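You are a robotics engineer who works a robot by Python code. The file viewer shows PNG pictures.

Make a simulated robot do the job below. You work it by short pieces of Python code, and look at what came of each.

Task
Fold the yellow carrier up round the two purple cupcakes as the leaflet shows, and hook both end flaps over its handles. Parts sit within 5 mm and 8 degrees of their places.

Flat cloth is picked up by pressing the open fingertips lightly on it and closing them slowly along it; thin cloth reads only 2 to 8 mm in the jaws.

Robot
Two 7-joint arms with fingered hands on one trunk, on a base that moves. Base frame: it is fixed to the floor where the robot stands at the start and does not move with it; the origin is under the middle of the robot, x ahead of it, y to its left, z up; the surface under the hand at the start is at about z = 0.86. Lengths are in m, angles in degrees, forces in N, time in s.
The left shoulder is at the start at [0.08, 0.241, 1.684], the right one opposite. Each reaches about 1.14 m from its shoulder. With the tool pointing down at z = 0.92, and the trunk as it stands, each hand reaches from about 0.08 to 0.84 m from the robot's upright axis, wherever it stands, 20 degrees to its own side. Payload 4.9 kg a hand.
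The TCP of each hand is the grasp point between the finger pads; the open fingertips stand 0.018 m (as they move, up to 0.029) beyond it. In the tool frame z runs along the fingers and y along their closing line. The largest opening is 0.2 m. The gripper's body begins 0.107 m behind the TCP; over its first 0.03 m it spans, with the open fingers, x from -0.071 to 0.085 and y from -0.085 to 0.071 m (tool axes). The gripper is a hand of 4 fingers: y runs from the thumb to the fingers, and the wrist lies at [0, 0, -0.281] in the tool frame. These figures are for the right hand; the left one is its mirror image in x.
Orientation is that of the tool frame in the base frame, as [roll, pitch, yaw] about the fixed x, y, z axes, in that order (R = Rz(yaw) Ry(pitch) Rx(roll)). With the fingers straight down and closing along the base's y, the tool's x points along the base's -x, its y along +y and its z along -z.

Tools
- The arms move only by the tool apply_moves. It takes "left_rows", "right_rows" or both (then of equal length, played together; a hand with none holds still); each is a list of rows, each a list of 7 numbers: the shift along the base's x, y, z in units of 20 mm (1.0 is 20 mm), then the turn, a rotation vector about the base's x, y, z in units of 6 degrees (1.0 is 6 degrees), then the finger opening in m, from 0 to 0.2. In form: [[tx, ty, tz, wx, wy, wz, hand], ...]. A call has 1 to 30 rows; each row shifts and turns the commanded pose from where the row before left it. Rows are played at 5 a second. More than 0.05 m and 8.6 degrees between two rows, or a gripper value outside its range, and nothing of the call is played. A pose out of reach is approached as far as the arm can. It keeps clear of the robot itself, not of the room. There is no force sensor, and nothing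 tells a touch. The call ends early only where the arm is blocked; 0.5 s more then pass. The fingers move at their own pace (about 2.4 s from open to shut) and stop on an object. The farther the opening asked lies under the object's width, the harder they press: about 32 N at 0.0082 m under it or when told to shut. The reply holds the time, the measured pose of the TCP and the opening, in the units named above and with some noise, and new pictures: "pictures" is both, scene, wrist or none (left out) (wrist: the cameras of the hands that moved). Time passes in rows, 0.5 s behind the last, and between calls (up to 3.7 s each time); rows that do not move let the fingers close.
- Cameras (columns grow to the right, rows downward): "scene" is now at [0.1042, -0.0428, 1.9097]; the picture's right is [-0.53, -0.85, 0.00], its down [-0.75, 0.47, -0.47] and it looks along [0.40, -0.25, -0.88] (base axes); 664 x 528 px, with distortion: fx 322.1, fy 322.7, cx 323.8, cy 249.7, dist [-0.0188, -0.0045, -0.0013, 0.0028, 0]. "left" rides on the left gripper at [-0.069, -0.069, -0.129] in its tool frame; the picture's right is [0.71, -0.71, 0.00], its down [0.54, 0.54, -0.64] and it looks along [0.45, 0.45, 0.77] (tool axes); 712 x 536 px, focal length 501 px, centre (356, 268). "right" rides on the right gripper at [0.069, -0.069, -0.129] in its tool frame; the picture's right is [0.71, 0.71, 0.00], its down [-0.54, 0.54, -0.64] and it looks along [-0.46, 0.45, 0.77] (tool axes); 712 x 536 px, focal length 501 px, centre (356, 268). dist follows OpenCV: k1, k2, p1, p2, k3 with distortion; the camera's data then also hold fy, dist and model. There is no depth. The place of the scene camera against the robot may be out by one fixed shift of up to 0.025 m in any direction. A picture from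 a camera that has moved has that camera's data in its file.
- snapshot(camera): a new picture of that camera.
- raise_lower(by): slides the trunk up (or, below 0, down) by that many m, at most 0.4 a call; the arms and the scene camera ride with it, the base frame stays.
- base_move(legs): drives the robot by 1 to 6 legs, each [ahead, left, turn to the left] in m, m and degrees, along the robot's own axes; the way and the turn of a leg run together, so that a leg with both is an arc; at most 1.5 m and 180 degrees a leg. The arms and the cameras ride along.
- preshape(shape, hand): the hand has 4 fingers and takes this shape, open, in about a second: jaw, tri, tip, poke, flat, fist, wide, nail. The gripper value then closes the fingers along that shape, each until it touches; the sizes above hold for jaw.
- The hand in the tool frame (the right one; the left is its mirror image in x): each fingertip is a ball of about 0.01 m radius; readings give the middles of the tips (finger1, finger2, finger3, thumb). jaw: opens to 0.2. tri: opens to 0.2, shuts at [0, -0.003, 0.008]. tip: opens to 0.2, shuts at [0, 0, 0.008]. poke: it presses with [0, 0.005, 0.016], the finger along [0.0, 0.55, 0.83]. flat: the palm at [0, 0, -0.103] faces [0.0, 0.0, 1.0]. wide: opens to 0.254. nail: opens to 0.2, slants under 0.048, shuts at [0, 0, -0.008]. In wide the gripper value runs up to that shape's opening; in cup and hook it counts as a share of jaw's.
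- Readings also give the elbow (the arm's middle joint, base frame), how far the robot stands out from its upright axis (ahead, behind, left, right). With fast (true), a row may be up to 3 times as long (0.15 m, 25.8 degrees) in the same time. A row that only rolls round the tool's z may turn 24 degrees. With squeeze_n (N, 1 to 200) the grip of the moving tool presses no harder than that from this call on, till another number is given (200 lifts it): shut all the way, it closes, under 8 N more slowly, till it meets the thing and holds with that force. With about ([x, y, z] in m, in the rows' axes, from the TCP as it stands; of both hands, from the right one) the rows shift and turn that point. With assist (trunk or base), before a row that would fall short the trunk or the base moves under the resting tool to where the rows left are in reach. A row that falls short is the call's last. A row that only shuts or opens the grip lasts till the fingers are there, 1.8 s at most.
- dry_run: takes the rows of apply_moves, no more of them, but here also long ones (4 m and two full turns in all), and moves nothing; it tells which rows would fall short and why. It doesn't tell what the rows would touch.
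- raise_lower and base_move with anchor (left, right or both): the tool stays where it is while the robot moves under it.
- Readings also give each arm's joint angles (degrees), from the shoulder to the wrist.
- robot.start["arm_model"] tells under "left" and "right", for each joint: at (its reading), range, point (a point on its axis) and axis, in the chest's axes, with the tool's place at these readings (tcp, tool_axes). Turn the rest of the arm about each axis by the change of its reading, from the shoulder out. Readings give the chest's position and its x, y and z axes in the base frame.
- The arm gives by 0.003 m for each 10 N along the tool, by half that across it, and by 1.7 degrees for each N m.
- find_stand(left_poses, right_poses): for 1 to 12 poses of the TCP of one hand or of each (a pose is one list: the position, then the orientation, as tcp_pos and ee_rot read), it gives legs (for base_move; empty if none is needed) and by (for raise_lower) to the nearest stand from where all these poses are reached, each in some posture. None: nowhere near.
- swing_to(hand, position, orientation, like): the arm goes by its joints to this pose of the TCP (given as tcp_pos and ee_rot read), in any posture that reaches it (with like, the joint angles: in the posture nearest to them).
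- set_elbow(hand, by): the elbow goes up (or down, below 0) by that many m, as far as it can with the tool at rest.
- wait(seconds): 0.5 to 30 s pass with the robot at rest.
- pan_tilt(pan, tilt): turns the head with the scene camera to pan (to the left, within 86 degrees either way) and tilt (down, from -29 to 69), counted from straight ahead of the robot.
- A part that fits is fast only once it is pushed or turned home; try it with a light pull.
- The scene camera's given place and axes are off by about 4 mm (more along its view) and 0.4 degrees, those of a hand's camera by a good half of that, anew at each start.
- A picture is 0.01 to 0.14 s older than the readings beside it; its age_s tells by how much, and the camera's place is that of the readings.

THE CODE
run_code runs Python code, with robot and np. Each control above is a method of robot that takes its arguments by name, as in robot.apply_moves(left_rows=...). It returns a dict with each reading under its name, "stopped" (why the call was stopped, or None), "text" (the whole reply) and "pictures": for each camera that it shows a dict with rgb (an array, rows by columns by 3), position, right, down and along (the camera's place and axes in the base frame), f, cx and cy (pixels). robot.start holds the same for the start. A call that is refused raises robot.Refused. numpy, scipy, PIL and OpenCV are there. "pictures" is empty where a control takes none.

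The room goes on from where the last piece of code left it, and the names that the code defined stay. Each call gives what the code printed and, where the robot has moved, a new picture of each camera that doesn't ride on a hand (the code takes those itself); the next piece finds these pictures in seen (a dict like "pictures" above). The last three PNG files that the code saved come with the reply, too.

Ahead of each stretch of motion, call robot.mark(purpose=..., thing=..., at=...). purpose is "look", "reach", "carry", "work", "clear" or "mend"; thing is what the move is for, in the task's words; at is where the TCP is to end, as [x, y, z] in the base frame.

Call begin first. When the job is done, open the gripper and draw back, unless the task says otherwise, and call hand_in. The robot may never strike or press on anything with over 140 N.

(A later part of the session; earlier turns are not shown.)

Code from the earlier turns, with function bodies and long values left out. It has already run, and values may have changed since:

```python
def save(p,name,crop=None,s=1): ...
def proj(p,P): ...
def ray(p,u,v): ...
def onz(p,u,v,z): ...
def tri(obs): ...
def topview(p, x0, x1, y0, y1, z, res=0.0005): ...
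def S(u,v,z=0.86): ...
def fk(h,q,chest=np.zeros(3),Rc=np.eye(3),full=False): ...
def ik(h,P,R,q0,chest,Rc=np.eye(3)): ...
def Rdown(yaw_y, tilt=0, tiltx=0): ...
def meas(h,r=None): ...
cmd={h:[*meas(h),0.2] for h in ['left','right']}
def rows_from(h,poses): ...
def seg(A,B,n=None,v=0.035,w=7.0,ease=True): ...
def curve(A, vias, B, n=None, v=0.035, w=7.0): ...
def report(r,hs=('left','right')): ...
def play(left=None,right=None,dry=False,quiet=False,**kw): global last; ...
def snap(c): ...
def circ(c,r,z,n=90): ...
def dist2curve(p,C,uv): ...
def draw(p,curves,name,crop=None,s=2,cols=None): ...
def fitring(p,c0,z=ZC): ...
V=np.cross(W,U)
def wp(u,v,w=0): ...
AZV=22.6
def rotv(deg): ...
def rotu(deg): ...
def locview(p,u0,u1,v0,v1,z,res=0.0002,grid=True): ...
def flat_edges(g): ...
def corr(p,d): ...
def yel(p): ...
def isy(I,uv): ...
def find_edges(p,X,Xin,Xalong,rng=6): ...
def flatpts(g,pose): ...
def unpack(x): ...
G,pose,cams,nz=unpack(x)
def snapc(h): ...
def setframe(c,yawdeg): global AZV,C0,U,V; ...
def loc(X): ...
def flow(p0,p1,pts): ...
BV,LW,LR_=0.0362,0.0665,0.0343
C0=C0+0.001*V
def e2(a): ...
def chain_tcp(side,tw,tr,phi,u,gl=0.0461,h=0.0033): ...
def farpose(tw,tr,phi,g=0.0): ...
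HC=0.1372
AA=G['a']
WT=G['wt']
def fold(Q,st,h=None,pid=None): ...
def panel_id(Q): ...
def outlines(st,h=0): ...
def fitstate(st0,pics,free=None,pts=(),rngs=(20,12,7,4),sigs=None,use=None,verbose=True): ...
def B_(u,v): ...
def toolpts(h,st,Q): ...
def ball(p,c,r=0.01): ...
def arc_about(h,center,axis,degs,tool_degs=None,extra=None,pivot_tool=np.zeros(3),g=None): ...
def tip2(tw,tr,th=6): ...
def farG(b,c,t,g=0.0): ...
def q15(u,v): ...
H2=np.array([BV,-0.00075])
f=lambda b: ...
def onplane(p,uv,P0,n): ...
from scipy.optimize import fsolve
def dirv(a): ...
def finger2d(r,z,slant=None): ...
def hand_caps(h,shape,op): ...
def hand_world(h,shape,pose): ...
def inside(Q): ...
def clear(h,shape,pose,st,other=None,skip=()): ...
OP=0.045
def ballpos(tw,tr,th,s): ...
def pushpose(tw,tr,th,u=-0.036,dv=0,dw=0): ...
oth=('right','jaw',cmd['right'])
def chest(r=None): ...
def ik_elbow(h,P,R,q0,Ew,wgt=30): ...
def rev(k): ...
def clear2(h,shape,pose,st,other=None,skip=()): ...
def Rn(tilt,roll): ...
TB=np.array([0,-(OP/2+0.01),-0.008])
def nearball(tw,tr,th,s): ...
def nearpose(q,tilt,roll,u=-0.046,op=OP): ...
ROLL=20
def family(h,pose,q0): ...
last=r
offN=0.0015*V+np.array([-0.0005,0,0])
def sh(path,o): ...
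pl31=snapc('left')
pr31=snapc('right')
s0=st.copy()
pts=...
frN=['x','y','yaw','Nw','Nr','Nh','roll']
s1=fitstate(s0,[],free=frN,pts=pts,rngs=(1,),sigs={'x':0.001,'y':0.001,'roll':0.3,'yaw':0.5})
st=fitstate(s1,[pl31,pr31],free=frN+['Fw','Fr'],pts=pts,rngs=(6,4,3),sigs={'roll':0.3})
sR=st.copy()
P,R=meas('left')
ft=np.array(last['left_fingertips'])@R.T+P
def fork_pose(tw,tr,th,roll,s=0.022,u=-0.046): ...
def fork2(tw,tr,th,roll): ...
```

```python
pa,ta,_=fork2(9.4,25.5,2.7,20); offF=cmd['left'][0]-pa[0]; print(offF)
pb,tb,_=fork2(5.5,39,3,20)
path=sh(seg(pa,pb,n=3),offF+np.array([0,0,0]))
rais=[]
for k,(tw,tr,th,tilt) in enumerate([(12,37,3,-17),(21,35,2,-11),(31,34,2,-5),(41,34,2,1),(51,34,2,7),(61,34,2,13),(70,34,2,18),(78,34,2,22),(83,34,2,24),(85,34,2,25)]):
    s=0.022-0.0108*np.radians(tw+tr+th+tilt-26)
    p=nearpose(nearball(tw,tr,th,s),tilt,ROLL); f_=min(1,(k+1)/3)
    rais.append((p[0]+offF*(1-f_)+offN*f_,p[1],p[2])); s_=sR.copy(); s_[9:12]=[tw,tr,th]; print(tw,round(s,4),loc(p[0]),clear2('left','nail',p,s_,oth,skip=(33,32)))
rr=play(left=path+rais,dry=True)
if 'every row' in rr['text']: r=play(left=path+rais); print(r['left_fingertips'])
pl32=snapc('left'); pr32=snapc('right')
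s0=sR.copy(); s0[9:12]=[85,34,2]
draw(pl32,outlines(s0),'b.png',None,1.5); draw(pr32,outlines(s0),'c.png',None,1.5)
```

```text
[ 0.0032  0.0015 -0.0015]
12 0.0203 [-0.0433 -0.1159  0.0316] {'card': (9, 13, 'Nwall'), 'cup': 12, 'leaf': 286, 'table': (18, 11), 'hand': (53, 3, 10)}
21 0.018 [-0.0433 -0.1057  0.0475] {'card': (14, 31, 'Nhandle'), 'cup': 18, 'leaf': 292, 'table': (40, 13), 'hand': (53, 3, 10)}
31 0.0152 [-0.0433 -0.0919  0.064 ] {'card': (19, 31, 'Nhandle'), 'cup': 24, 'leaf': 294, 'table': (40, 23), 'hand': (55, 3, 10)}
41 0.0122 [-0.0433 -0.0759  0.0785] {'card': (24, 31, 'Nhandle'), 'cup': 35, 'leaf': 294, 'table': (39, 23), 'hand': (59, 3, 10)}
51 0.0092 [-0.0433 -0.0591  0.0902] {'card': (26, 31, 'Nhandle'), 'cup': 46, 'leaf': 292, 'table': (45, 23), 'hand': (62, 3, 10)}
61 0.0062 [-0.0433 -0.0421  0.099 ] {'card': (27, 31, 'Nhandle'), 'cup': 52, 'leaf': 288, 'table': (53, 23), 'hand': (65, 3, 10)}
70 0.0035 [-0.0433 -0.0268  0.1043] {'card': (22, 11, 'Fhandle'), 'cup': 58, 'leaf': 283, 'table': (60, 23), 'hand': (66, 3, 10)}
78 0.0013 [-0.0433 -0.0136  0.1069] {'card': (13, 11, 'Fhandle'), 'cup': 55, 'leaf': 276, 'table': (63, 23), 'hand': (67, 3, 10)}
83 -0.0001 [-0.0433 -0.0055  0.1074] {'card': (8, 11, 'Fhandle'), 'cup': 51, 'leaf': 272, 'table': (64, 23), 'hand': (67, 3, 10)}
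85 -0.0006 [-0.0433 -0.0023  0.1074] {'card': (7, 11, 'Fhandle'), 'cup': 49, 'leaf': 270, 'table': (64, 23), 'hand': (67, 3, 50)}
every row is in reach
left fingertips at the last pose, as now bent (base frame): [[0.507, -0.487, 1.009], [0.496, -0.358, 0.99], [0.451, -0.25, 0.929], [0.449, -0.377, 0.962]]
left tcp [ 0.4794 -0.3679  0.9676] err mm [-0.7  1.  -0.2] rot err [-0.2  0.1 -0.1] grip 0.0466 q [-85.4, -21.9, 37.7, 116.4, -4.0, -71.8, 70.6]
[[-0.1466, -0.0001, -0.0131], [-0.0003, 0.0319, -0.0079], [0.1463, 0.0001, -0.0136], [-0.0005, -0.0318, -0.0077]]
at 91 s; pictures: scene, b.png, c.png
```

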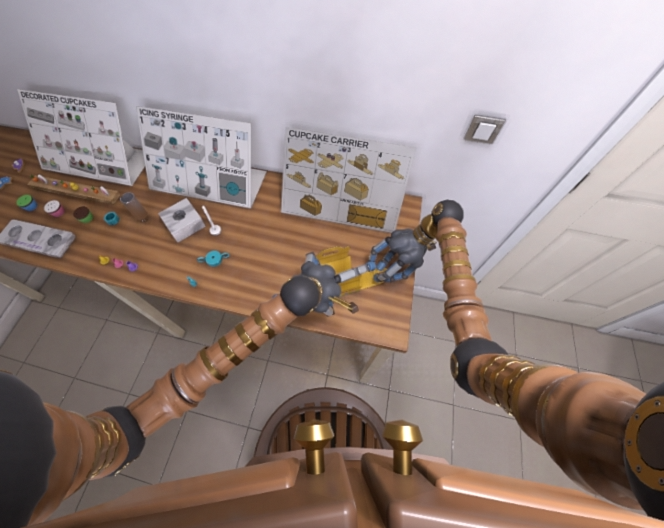

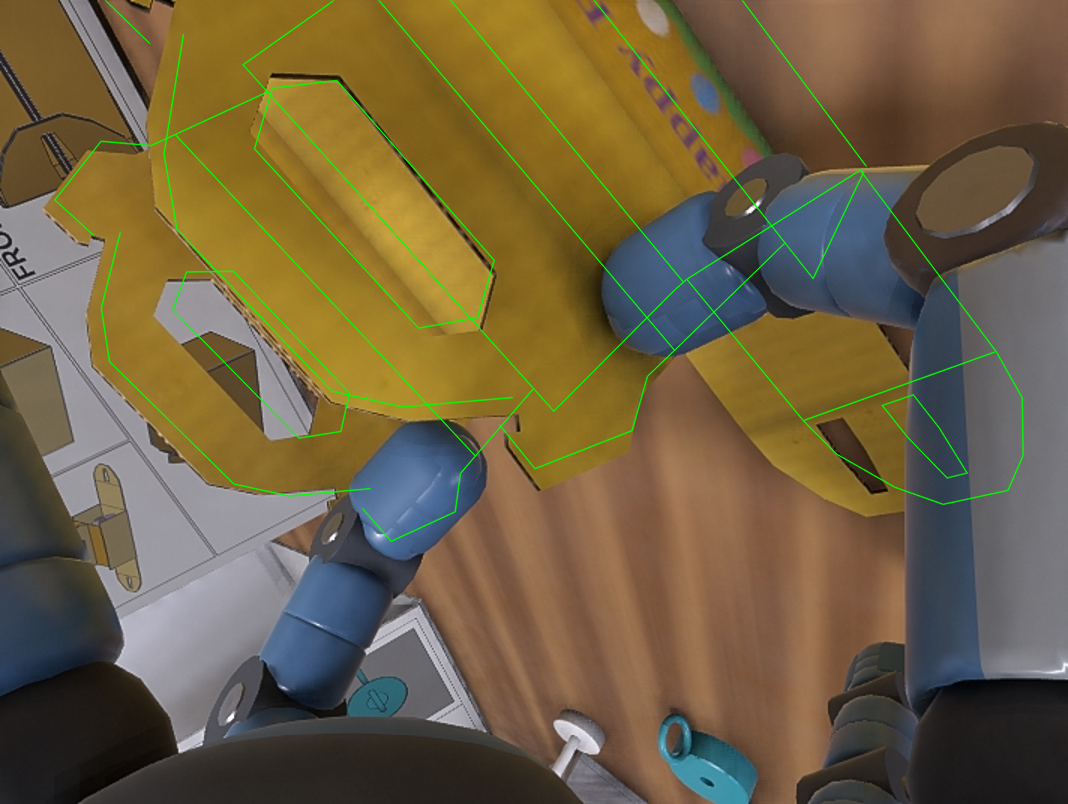

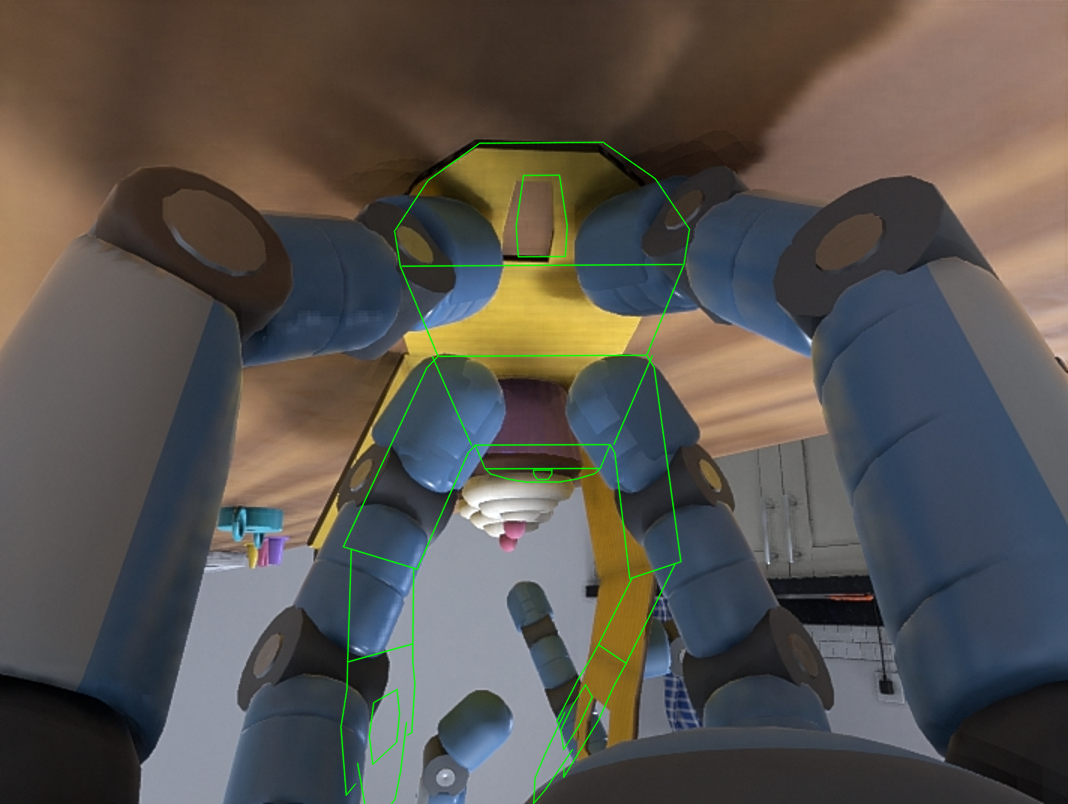

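```python
s0=sR.copy(); s0[3]-=5; s0[:3]+=0.014*V; s0[9:12]=[72,36,2]
pts=[(pl32,(-G['e2u'],-G['e2v']),q15(540,490)),(pl32,(-G['e1u'],-G['e1v']),q15(631,456)),(pl32,(G['o1u'],-G['o1v']),q15(339,76)),(pl32,(-G['o2u'],-G['o2v']),q15(482,330)),(pl32,(G['h2u'],-G['h2v']),q15(156,208)),
(pl32,(G['e2u'],G['e2v']),q15(44,209)),(pl32,(G['h2u'],G['h2v']),q15(91,360)),(pl32,(-G['h2u'],G['h2v']),q15(205,482)),(pl32,(G['o1u'],G['o1v']),q15(212,279)),(pl32,(-G['o1u'],G['o3v']),q15(268,441)),
(pl32,(-G['s1u'],G['s1v']),q15(815,427)),(pl32,(-G['s3u'],-G['s3v']),q15(887,490)),(pl32,(-G['f3u'],G['f3v']),q15(868,516)),
(pr32,(AA,0.0343),q15(408,354)),(pr32,(AA,WT),q15(311,548)),(pr32,(G['f3u'],G['f3v']),q15(474,146)),(pr32,(G['f3u'],-G['f3v']),q15(601,153))]
frA=['x','y','yaw','Nw','Nr','Nh','Fw','Fr','roll']
s1=fitstate(s0,[],free=frA,pts=pts,rngs=(1,),sigs={'roll':1})
st=fitstate(s1,[pl32,pr32],free=frA,pts=pts,rngs=(6,4,3),sigs={'roll':1})
draw(pl32,outlines(st),'b.png',None,1.5); draw(pr32,outlines(st),'c.png',None,1.5); report(last); print(last['right_fingertips'])
```

```text
{'x': 0.5125, 'y': -0.4041, 'z': 0.8604, 'yaw': -73.0, 'roll': -0.4, 'pitch': 0.0, 'Fw': 68.7, 'Fr': 23.7, 'Fh': 0.5, 'Nw': 79.3, 'Nr': 22.6, 'Nh': 0.0, 'Rw': 0.0, 'Rf': 0.0, 'Lw': 0.0, 'Lf': 0.0} [] 0.85
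[[1.4, 2.2], [-0.6, -1.3], [1.5, 0.9], [0.6, 1.1], [0.3, 0.8], [-2.8, -2.3], [-0.2, 3.4], [1.4, 1.3], [-0.6, -0.8], [1.1, -0.3], [0.8, -1.6], [1.1, 0.2], [-0.9, 0.2], [-0.1, -1.2], [-0.8, -2.4], [1.4, -3.5], [-1.4, -4.4]]
{'x': 0.5123, 'y': -0.4042, 'z': 0.8604, 'yaw': -73.0, 'roll': -0.4, 'pitch': 0.0, 'Fw': 68.5, 'Fr': 23.6, 'Fh': 0.5, 'Nw': 79.5, 'Nr': 23.1, 'Nh': -1.8, 'Rw': 0.0, 'Rf': 0.0, 'Lw': 0.0, 'Lf': 0.0} [124, 81] 0.43
[[1.4, 2.3], [-1.3, -1.1], [0.9, 1.4], [0.2, 1.2], [0.0, 0.2], [-2.7, -2.0], [-0.2, 3.6], [1.3, 1.3], [-0.7, -0.7], [0.9, -0.3], [1.1, -1.7], [1.4, 0.1], [-0.6, 0.2], [0.2, -1.2], [-0.9, -2.6], [1.9, -3.6], [-0.9, -4.4]]
left tcp [ 0.4794 -0.3679  0.9676] err mm [-0.7  1.  -0.2] rot err [-0.2  0.1 -0.1] grip 0.0466 q [-85.4, -21.9, 37.7, 116.4, -4.0, -71.8, 70.6]
right tcp [ 0.5567 -0.5527  0.8898] err mm [0.4 0.6 4.7] rot err [-0.1 -0.1  0. ] grip 0.0286 q [24.2, 14.5, -20.9, 72.5, 37.0, -100.4, -158.1]
[[0.0259, 0.0005, 0.0093], [0.0003, 0.0249, 0.0082], [-0.0244, 0.0001, 0.0078], [0.0003, -0.0239, 0.0076]]
at 91 s; pictures: b.png, c.png
```

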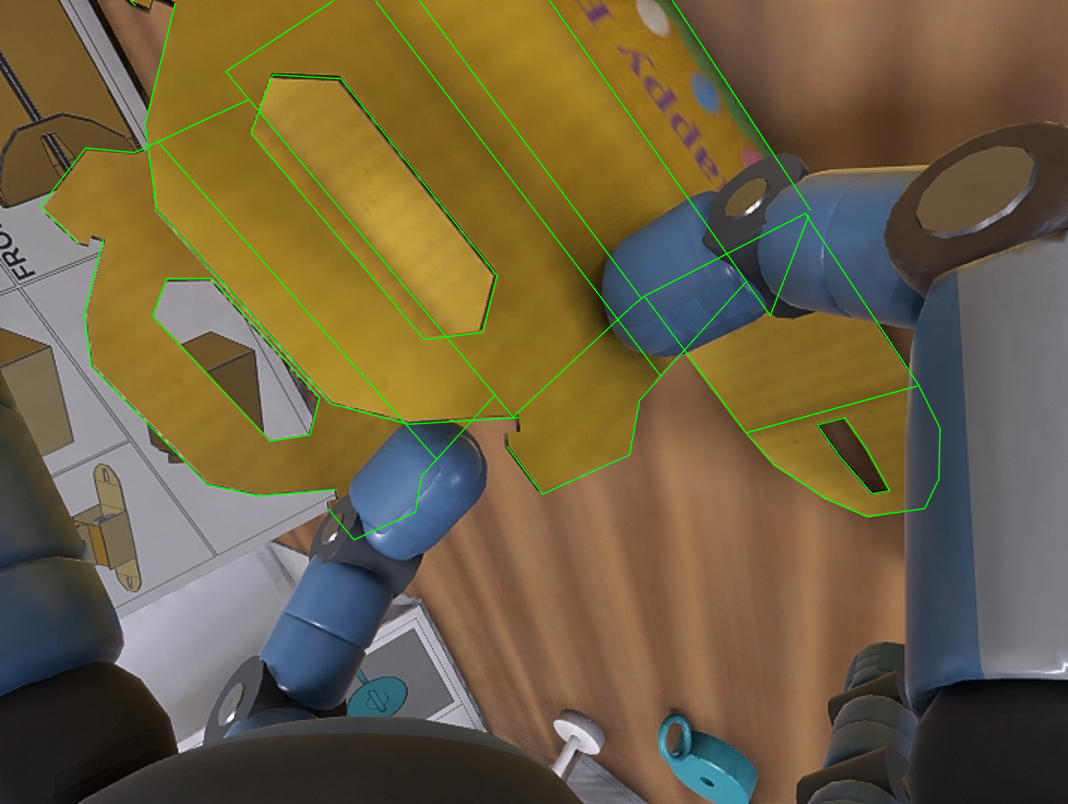

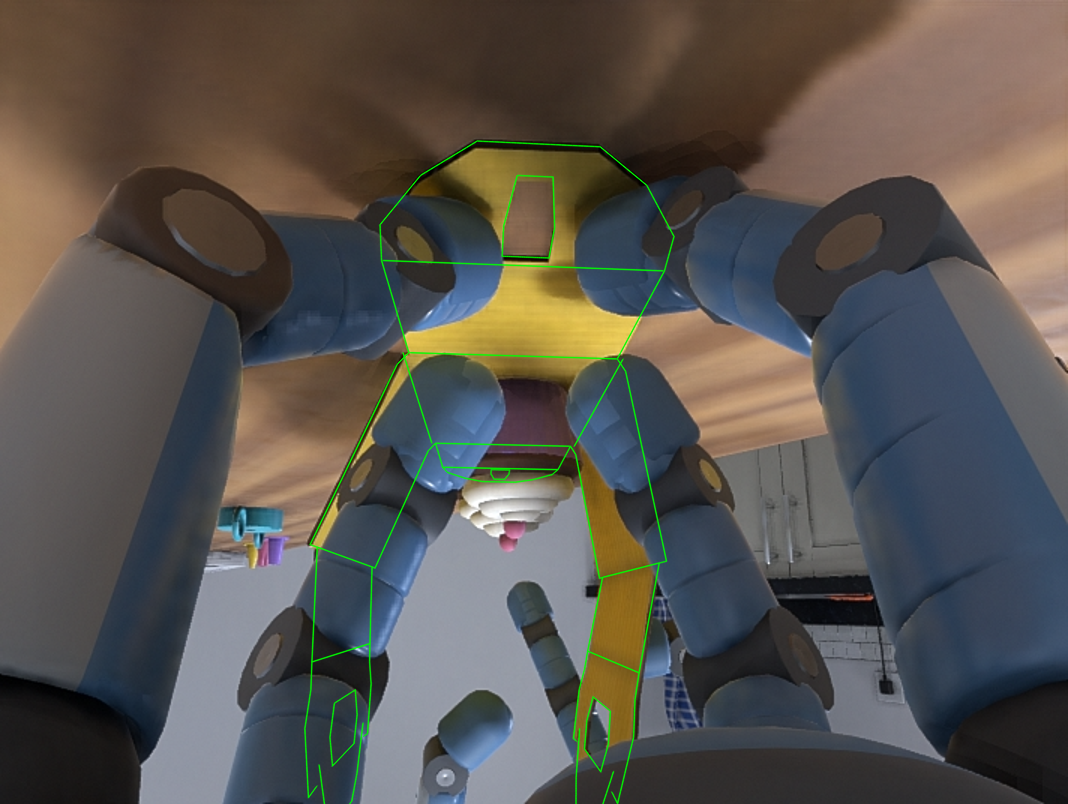

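```python
setframe([st[0],st[1],0.8604],-73.0); Rg=Rdown(AZV); st[4]=0
sR=st.copy(); sR[9:12]=[50,17,0]
P,R=meas('left'); print(loc(P+R@TB))
path=[nearpose(q,t,ro,u=-0.044) for q,t,ro in [((-0.062,0.101),24,20),((-0.082,0.102),22,21),((-0.102,0.108),20,22),((-0.118,0.124),17,23),((-0.124,0.146),14,25),((-0.112,0.168),11,27)]]
pT=(wp(-0.039,-0.027,0.178),Rn(6,30),OP)
path+=seg(path[-1],pT,n=3)
for p in path: print(loc(p[0]),clear2('left','nail',p,sR,oth))
print(clear2('left','tip',(pT[0],pT[1],0.2),sR,oth))
robot.mark(purpose='reach',thing='both handles of the yellow carrier',at=wp(-0.039,-0.02,0.125).tolist())
rr=play(left=path,dry=True)
if 'every row' in rr['text']:
    r=play(left=path)
    r=robot.preshape(shape='tip',hand='left'); last=r; cmd['left'][2]=0.2; print(r['left_fingertips'],r['left_grip_width'])
pl33=snapc('left'); pr33=snapc('right')
draw(pl33,outlines(sR),'b.png',None,1.5); draw(pr33,outlines(sR),'c.png',None,1.5)
```

```text
[-0.0443 -0.0536  0.1003]
[-0.0413 -0.0293  0.1074] {'card': (-11, 31, 'Nhandle'), 'cup': 63, 'leaf': 277, 'table': (64, 23), 'hand': (68, 3, 10)}
[-0.0411 -0.0491  0.1072] {'card': (-9, 32, 'Nhandle'), 'cup': 66, 'leaf': 291, 'table': (61, 23), 'hand': (74, 3, 10)}
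[-0.041  -0.0689  0.1121] {'card': (-9, 33, 'Nhandle'), 'cup': 76, 'leaf': 307, 'table': (63, 23), 'hand': (86, 3, 10)}
[-0.0409 -0.0848  0.1265] {'card': (1, 33, 'Nhandle'), 'cup': 94, 'leaf': 323, 'table': (75, 23), 'hand': (103, 3, 10)}
[-0.0406 -0.0907  0.1468] {'card': (15, 33, 'Nhandle'), 'cup': 113, 'leaf': 334, 'table': (90, 23), 'hand': (121, 3, 10)}
[-0.0404 -0.0787  0.1672] {'card': (31, 33, 'Nhandle'), 'cup': 125, 'leaf': 332, 'table': (105, 23), 'hand': (128, 3, 50)}
[-0.04   -0.063   0.1705] {'card': (36, 32, 'Nhandle'), 'cup': 122, 'leaf': 320, 'table': (106, 23), 'hand': (123, 3, 50)}
[-0.0394 -0.0427  0.1747] {'card': (43, 31, 'Nhandle'), 'cup': 122, 'leaf': 305, 'table': (107, 23), 'hand': (120, 3, 50)}
[-0.039 -0.027  0.178] {'card': (47, 11, 'Fhandle'), 'cup': 124, 'leaf': 293, 'table': (108, 23), 'hand': (120, 3, 50)}
{'card': (26, 33, 'Nhandle'), 'cup': 134, 'leaf': 242, 'table': (108, 23), 'hand': (120, 3, 50)}
every row is in reach
left fingertips at the last pose, as now bent (base frame): [[0.501, -0.491, 1.123], [0.503, -0.361, 1.05], [0.441, -0.245, 0.978], [0.442, -0.38, 1.043]]
left tcp [ 0.4749 -0.373   1.0381] err mm [-0.2  1.8 -0.3] rot err [-0.   0.3  0.2] grip 0.0466 q [-84.9, -19.8, 54.0, 121.6, 29.3, -80.9, 54.7]
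[[-0.1466, -0.0001, -0.0131], [-0.0004, 0.1075, 0.0084], [0.1463, 0.0001, -0.0136], [0.0006, -0.1038, 0.0101]] 0.1845
at 94 s; pictures: scene, b.png, c.png
```

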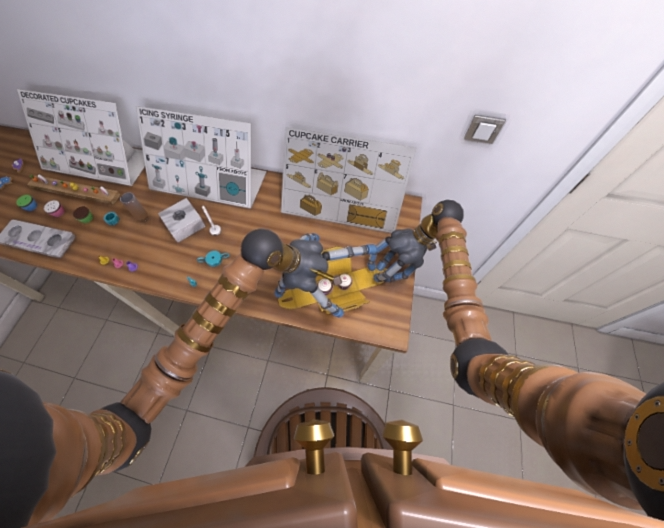

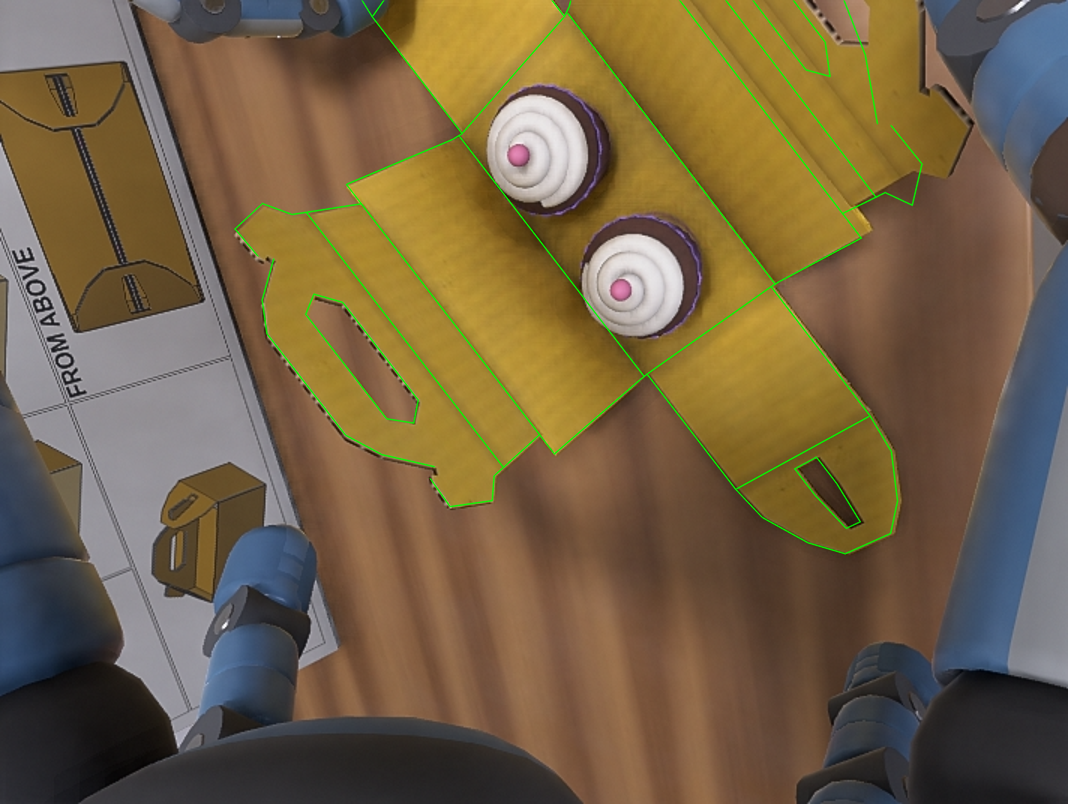

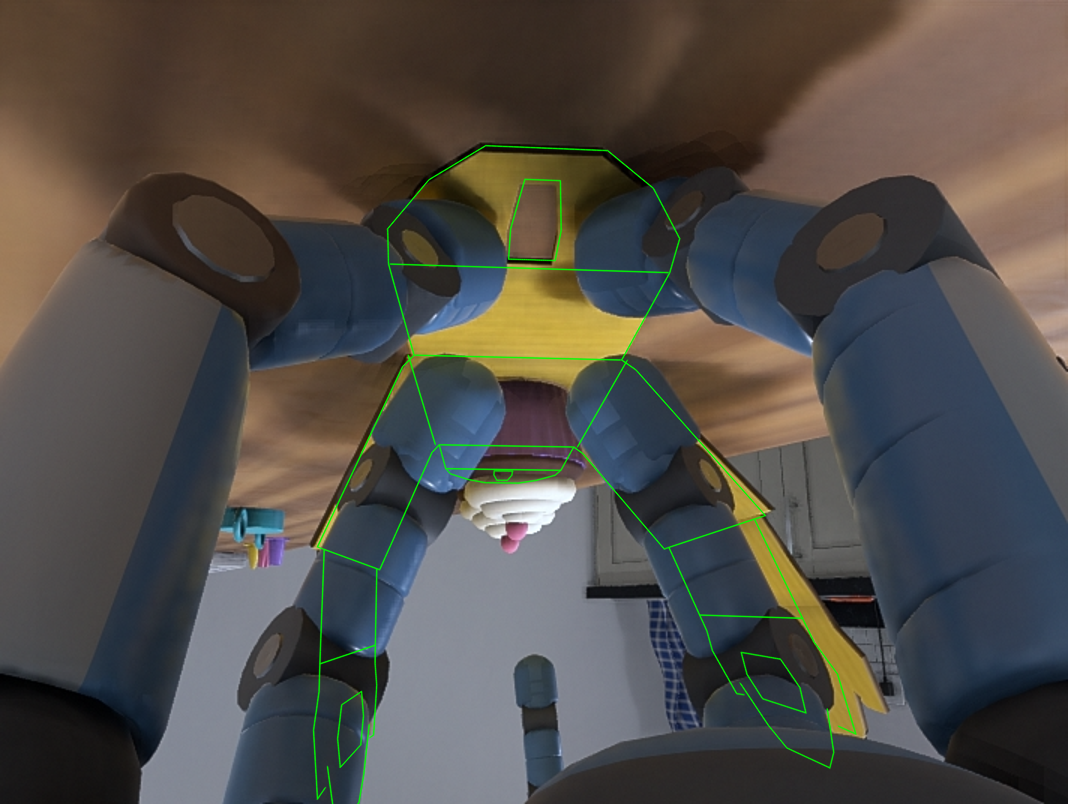

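```python
s0=sR.copy(); s0[9:12]=[48,11,0]
pts=[(pl33,(-G['e2u'],-G['e2v']),q15(968,125)),(pl33,(-G['e1u'],-G['e1v']),q15(949,177)),(pl33,(-AA,-WT),q15(873,231)),(pl33,(-G['nu'],-G['nv']),q15(921,91)),
(pr33,(G['e2u'],-G['e2v']),q15(886,712)),(pr33,(G['e1u'],-G['e1v']),q15(864,656)),(pr33,(AA,-WT),q15(772,513))]
s1=fitstate(s0,[],free=['Nw','Nr','Nh'],pts=pts,rngs=(1,))
st=fitstate(s1,[pl33,pr33],free=frA,pts=pts,rngs=(6,4,3),sigs={'roll':0.3})
print([loc(x) for x in fold(np.array([[0,-WT],[0,-HC],[0,-0.1934],[0,WT],[0,HC],[0,0.1934]]),st)[0]])
# cupcakes against the base
for uv in [(518,155),(621,290)]: print('cherry',loc(onz(pl33,*q15(*uv),0.8604+0.0505)))
cs=[fold(circ([s*0.031,0],0.024,0)[:,:2]*0.999,st,0.029,np.zeros(90,int))[0] for s in (1,-1)]
draw(pl33,outlines(st)+cs,'b.png',(250,0,712,300),2.6)
```

```text
{'x': 0.5123, 'y': -0.4042, 'z': 0.8604, 'yaw': -73.0, 'roll': 0.0, 'pitch': 0.0, 'Fw': 68.5, 'Fr': 23.6, 'Fh': 0.5, 'Nw': 47.2, 'Nr': 9.5, 'Nh': 4.4, 'Rw': 0.0, 'Rf': 0.0, 'Lw': 0.0, 'Lf': 0.0} [] 0.55
[[0.3, 1.6], [-1.4, 0.5], [-3.3, 0.5], [-0.8, -0.5], [1.3, -1.3], [0.5, -1.7], [-0.1, -3.1]]
{'x': 0.5117, 'y': -0.4039, 'z': 0.8604, 'yaw': -72.6, 'roll': -0.2, 'pitch': 0.0, 'Fw': 67.6, 'Fr': 24.2, 'Fh': 0.5, 'Nw': 47.2, 'Nr': 10.7, 'Nh': 1.6, 'Rw': 0.0, 'Rf': 0.0, 'Lw': 0.0, 'Lf': 0.0} [364, 88] 0.24
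[[1.7, -0.2], [-0.9, -0.3], [-2.1, -0.3], [-0.0, -1.9], [1.5, -0.3], [-0.2, -0.3], [-0.4, -2.4]]
[array([ 0.0001, -0.0818,  0.0485]), array([ 0.0002, -0.0999,  0.0777]), array([ 0.0004, -0.1282,  0.1262]), array([-0.0009,  0.0614,  0.0607]), array([-0.0009,  0.0604,  0.0949]), array([-0.0009,  0.0584,  0.1511])]
cherry [ 0.0298 -0.0025  0.0505]
cherry [-0.0345 -0.0023  0.0505]
at 94 s; pictures: b.png
```

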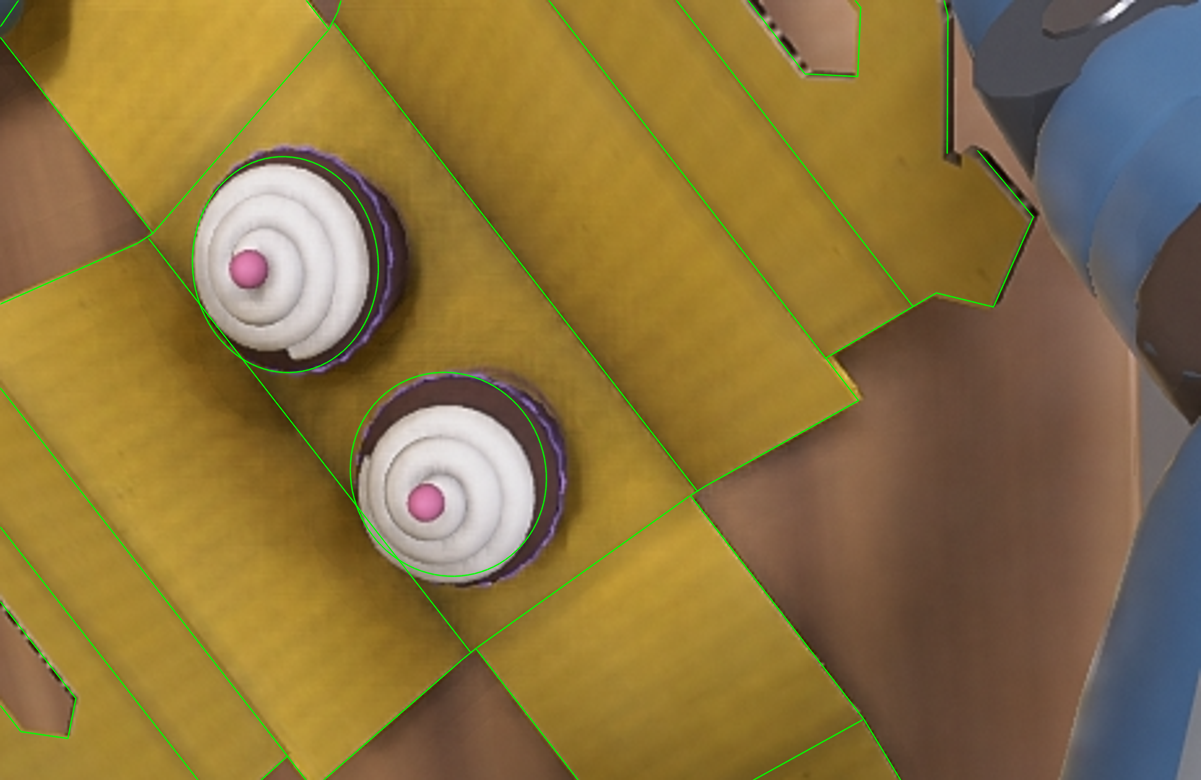

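```python
setframe([0.5118,-0.4040,0.8604],-72.7); Rg=Rdown(AZV); st[:6]=[*C0,-72.7,0,0]
UA=-0.036; RA=30
def straddle(n,f,u=UA,roll=RA,op=None):
    n=np.array(n);f=np.array(f); d=f-n; tilt=np.degrees(np.arctan2(d[1],d[0])); R=Rn(tilt,roll); m=(n+f)/2
    return (wp(u,m[0],m[1])-R@[0,0,0.008],R,min(0.2,np.linalg.norm(d)-0.02) if op is None else op)
sch=[((-0.139,0.150),(0.080,0.174)),((-0.140,0.128),(0.078,0.155)),((-0.139,0.112),(0.079,0.140)),((-0.135,0.103),(0.079,0.131)),
((-0.122,0.105),(0.075,0.129)),((-0.108,0.110),(0.070,0.128)),((-0.094,0.116),(0.064,0.126)),((-0.080,0.120),(0.058,0.125)),((-0.066,0.122),(0.051,0.124)),((-0.053,0.121),(0.044,0.122)),((-0.042,0.119),(0.038,0.119))]
path=[straddle(*a) for a in sch]
for p in path[:4]: print(loc(p[0]),round(p[2],3),clear2('left','tip',p,st,oth))
robot.mark(purpose='work',thing='handles and roofs of the yellow carrier',at=wp(-0.04,0,0.09).tolist())
rr=play(left=path+[straddle((-0.0115,0.082),(0.0115,0.082))]*0,dry=True)
if 'every row' in rr['text']: r=play(left=path,squeeze_n=200); print(r['left_fingertips'])
pl34=snapc('left'); pr34=snapc('right')
s0=st.copy(); s0[6:12]=[80,31,3,85,25,3]
draw(pl34,outlines(s0),'b.png',None,1.5); draw(pr34,outlines(s0),'c.png',None,1.5)
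```

```text
[-0.04   -0.0303  0.1689] 0.2 {'card': (20, 33, 'Nhandle'), 'cup': 130, 'leaf': 242, 'table': (99, 23), 'hand': (116, 3, 50)}
[-0.04   -0.0319  0.1484] 0.2 {'card': (7, 33, 'Nhandle'), 'cup': 115, 'leaf': 234, 'table': (78, 23), 'hand': (105, 3, 50)}
[-0.04   -0.0309  0.1329] 0.2 {'card': (5, 32, 'Nhandle'), 'cup': 103, 'leaf': 227, 'table': (63, 23), 'hand': (97, 3, 50)}
[-0.04   -0.0289  0.1239] 0.196 {'card': (3, 32, 'Nhandle'), 'cup': 96, 'leaf': 222, 'table': (54, 23), 'hand': (92, 3, 50)}
every row is in reach
left fingertips at the last pose, as now bent (base frame): [[0.533, -0.48, 1.072], [0.603, -0.336, 0.98], [0.457, -0.239, 0.925], [0.394, -0.402, 0.98]]
left tcp [ 0.4973 -0.3651  0.9863] err mm [-0.7  1.3 -0. ] rot err [ 0.  0. -0.] grip 0.111 q [-85.8, -15.0, 60.7, 110.9, 33.9, -80.9, 47.0]
[[-0.1463, 0.0007, -0.0141], [0.0013, 0.0518, 0.0092], [0.1463, 0.0001, -0.0136], [-0.0001, -0.0816, 0.0092]]
at 97 s; pictures: scene, b.png, c.png
```

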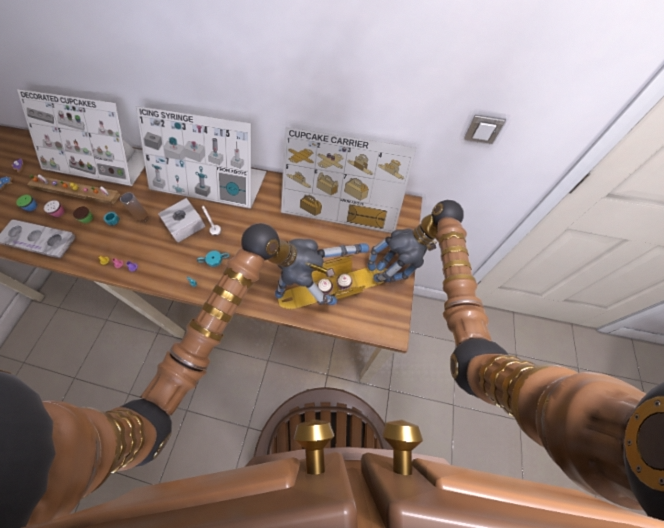

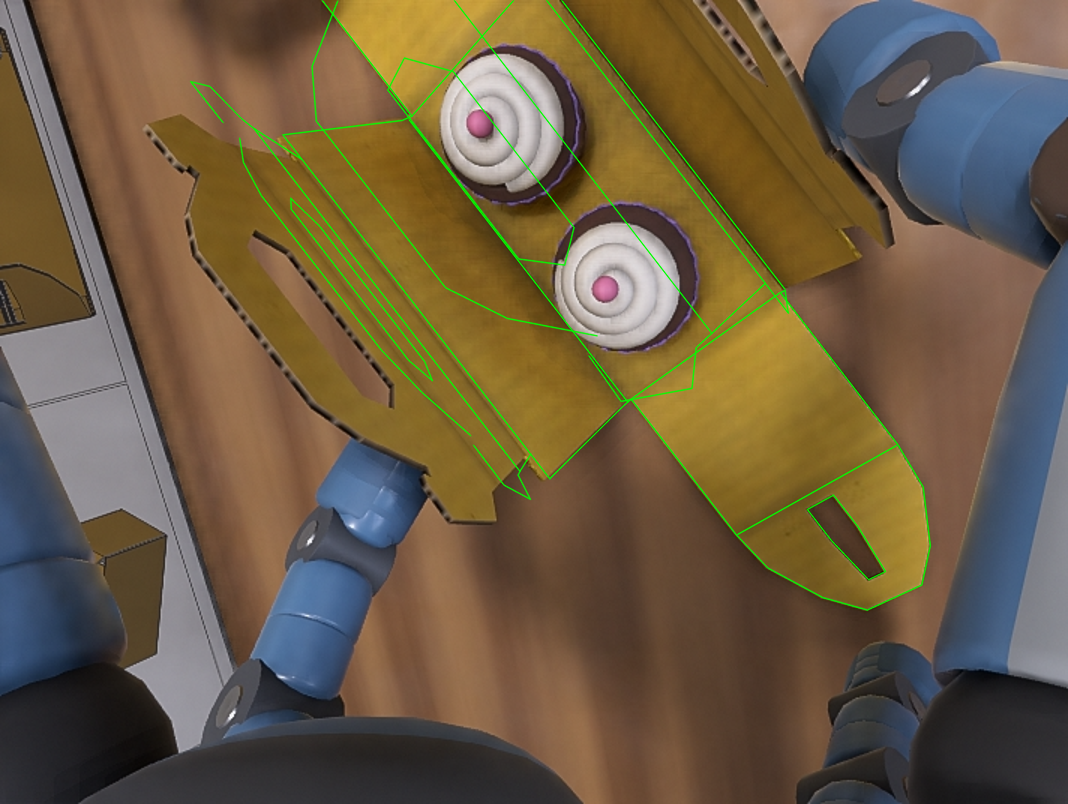

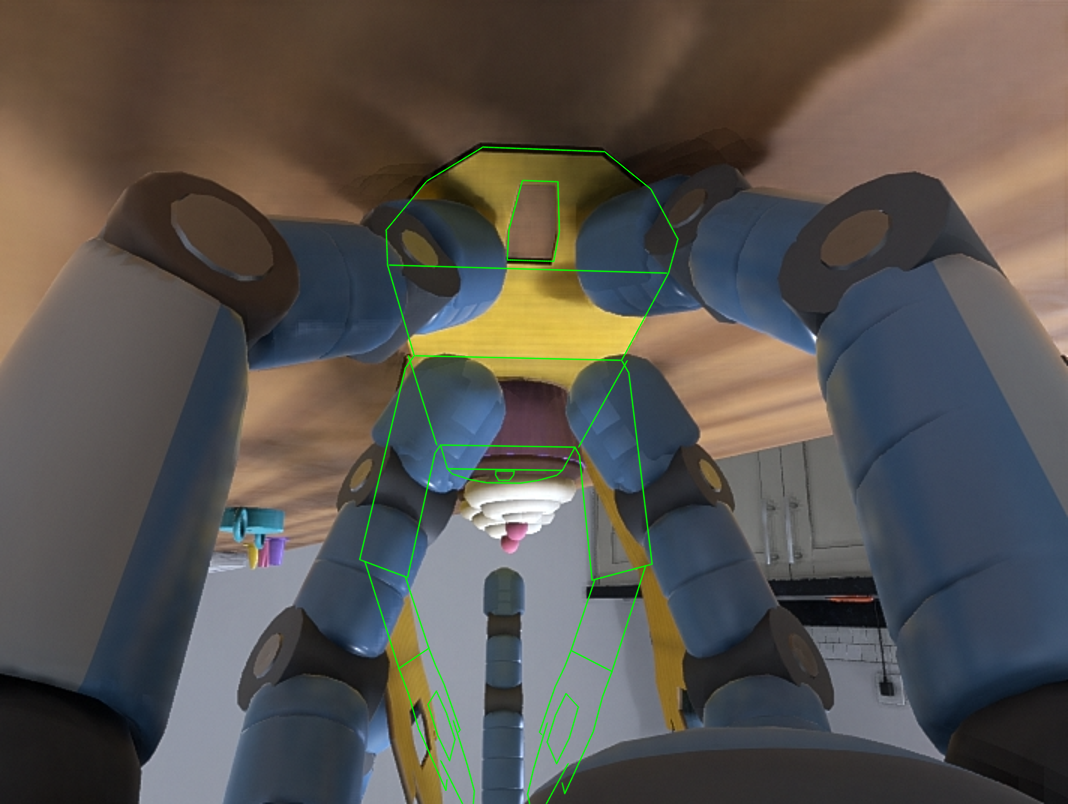

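```python
r=robot.wait(seconds=0.5); last=r; print(r['left_fingertips'],r['left_grip_width'])
pl35=snapc('left'); pr35=snapc('right')
draw(pl35,outlines(s0),'b.png',None,1.5); draw(pr35,outlines(s0),'c.png',None,1.5)
```

```text
[[-0.1165, 0.0, 0.006], [0.0009, -0.0084, -0.0094], [0.1159, 0.0003, 0.0057], [-0.0004, -0.0263, 0.0012]] 0.0992
at 99 s; pictures: scene, b.png, c.png
```

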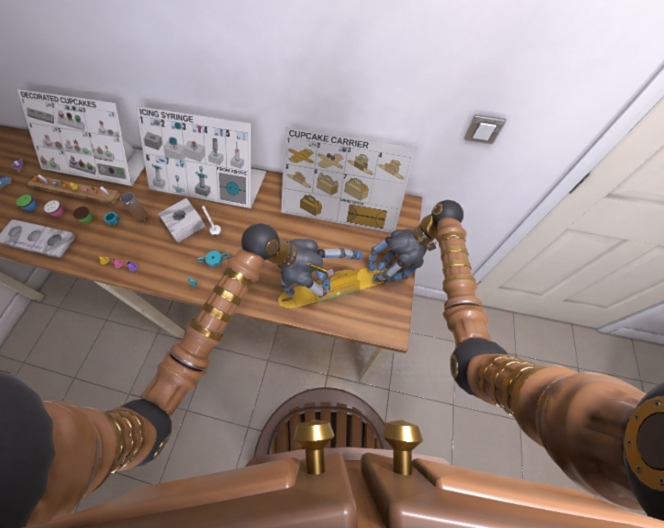

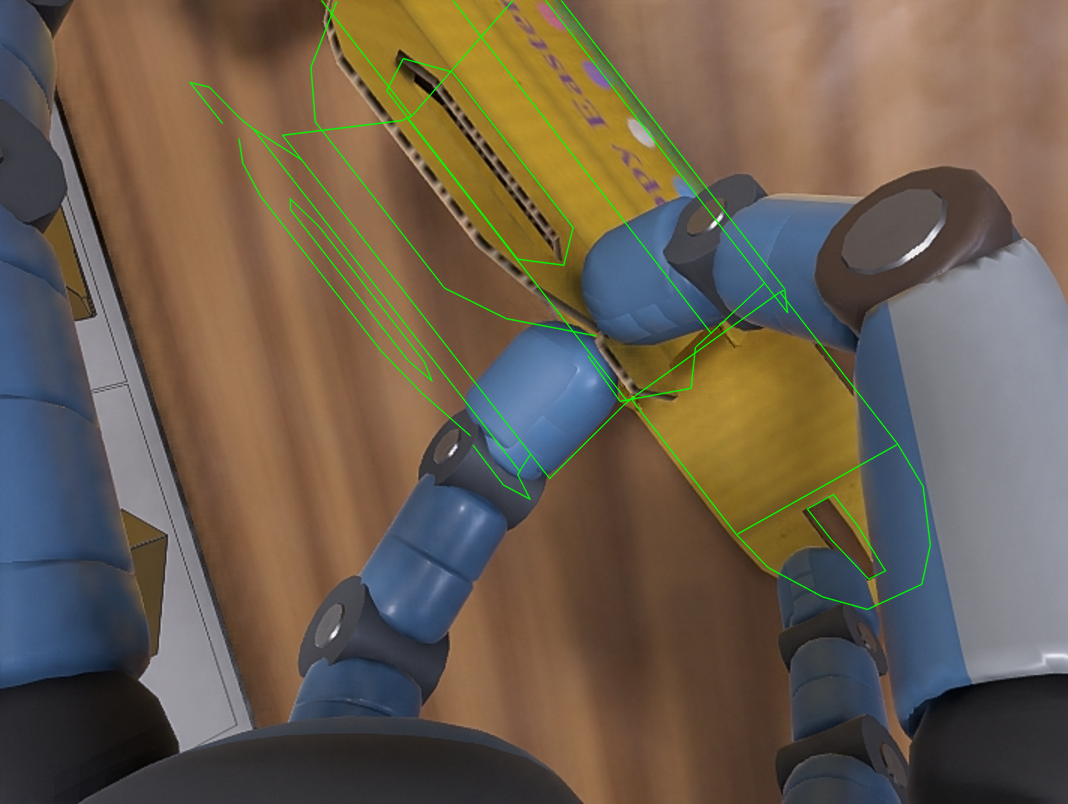

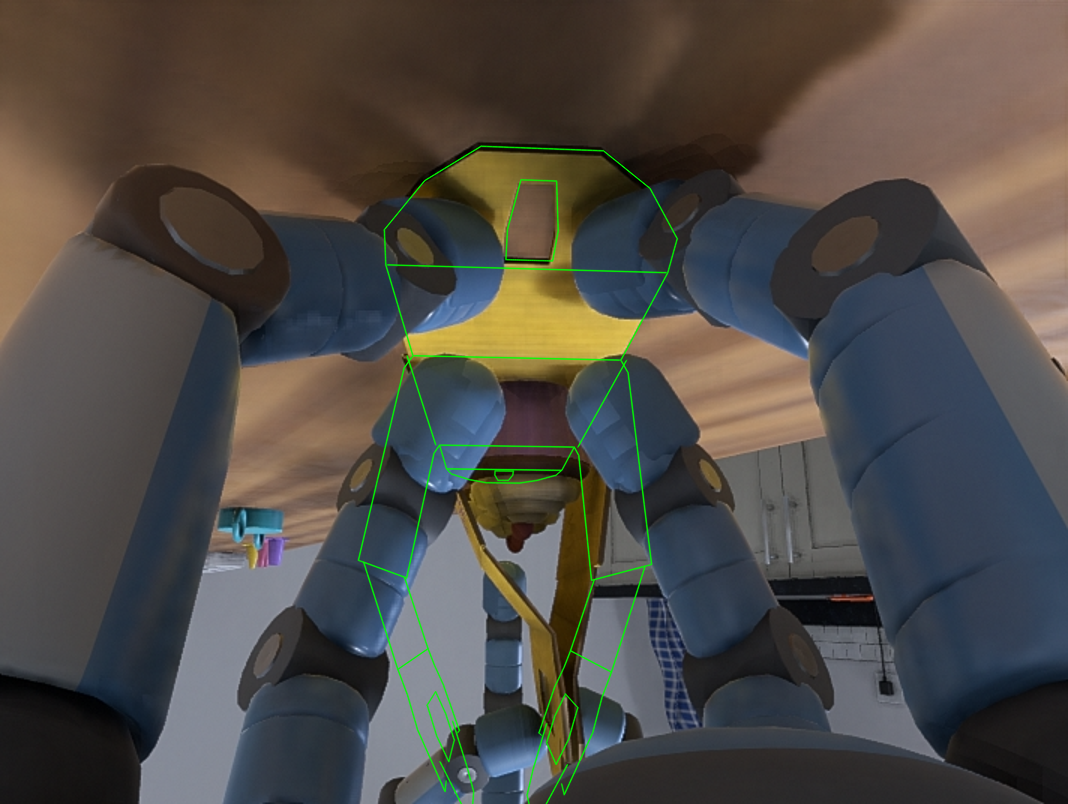

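```python
save(pr35,'a.png',(270,290,450,536),5)
s0=st.copy(); s0[6:12]=[114,30,-45,95,5,-15]
pts=[(pr35,(G['ru'],HC),q15(551,634)),(pr35,(-G['ru'],HC),q15(529,626)),(pr35,(AA,WT),q15(481,549)),
(pr35,(AA,-WT),q15(600,566)),(pr35,(-G['ru'],-WT),q15(557,583)),(pr35,(G['ru'],-HC),q15(579,668)),(pr35,(-G['ru'],-HC),q15(551,640)),(pr35,(G['e2u'],-G['e2v']),q15(577,760)),
(pl35,(G['h2u'],-G['h2v']),q15(341,55)),(pl35,(-G['h2u'],-G['h2v']),q15(480,237)),(pl35,(G['o1u'],-G['o3v']),q15(401,54)),(pl35,(-G['e2u'],-G['e2v']),q15(640,393)),(pl35,(-G['e1u'],-G['e1v']),q15(677,399)),(pl35,(-AA,-WT),q15(743,346))]
frB=['Nw','Nr','Nh','Fw','Fr','Fh']
s1=fitstate(s0,[],free=frB,pts=pts,rngs=(1,))
draw(pl35,outlines(s1),'b.png',(180,0,580,330),3); draw(pr35,outlines(s1),'c.png',(270,290,450,536),5)
P,R=meas('left'); ft=np.array(last['left_fingertips'])@R.T+P; print([loc(x) for x in ft[[1,3]]]); report(last)
print([loc(x) for x in fold(np.array([[0,-WT],[0,-HC],[0,-0.1934],[0,WT],[0,HC],[0,0.1934]]),s1)[0]])
```

```text
{'x': 0.5118, 'y': -0.404, 'z': 0.8604, 'yaw': -72.7, 'roll': 0.0, 'pitch': 0.0, 'Fw': 112.3, 'Fr': 18.6, 'Fh': -45.0, 'Nw': 97.6, 'Nr': 8.2, 'Nh': -21.2, 'Rw': 0.0, 'Rf': 0.0, 'Lw': 0.0, 'Lf': 0.0} [] 1.39
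[[-0.2, 0.3], [0.5, -0.4], [-0.6, -1.1], [2.9, -2.3], [4.2, -3.2], [-4.7, 3.5], [-4.7, 7.5], [5.0, 30.7], [4.6, 2.0], [5.3, 0.9], [-4.5, 10.2], [-0.6, -3.0], [-0.3, -0.2], [-0.7, -1.6]]
[array([-0.047 , -0.011 ,  0.1337]), array([-0.0407, -0.0289,  0.1251])]
left tcp [ 0.497  -0.3651  0.9864] err mm [-1.   1.3  0.1] rot err [ 0.  -0.1 -0.1] grip 0.0992 q [-85.9, -15.1, 60.7, 110.9, 33.8, -80.9, 46.9]
right tcp [ 0.5558 -0.552   0.8891] err mm [-0.5  1.3  4. ] rot err [-0.  -0.1  0.1] grip 0.0299 q [24.2, 14.4, -20.9, 72.5, 37.0, -100.3, -158.1]
[array([-0.    , -0.0274,  0.0654]), array([-0.    , -0.0181,  0.0984]), array([-0.    , -0.0234,  0.1543]), array([-0.    ,  0.0109,  0.061 ]), array([ 0.    , -0.0116,  0.0869]), array([ 0.    , -0.0075,  0.143 ])]
at 99 s; pictures: a.png, b.png, c.png
```

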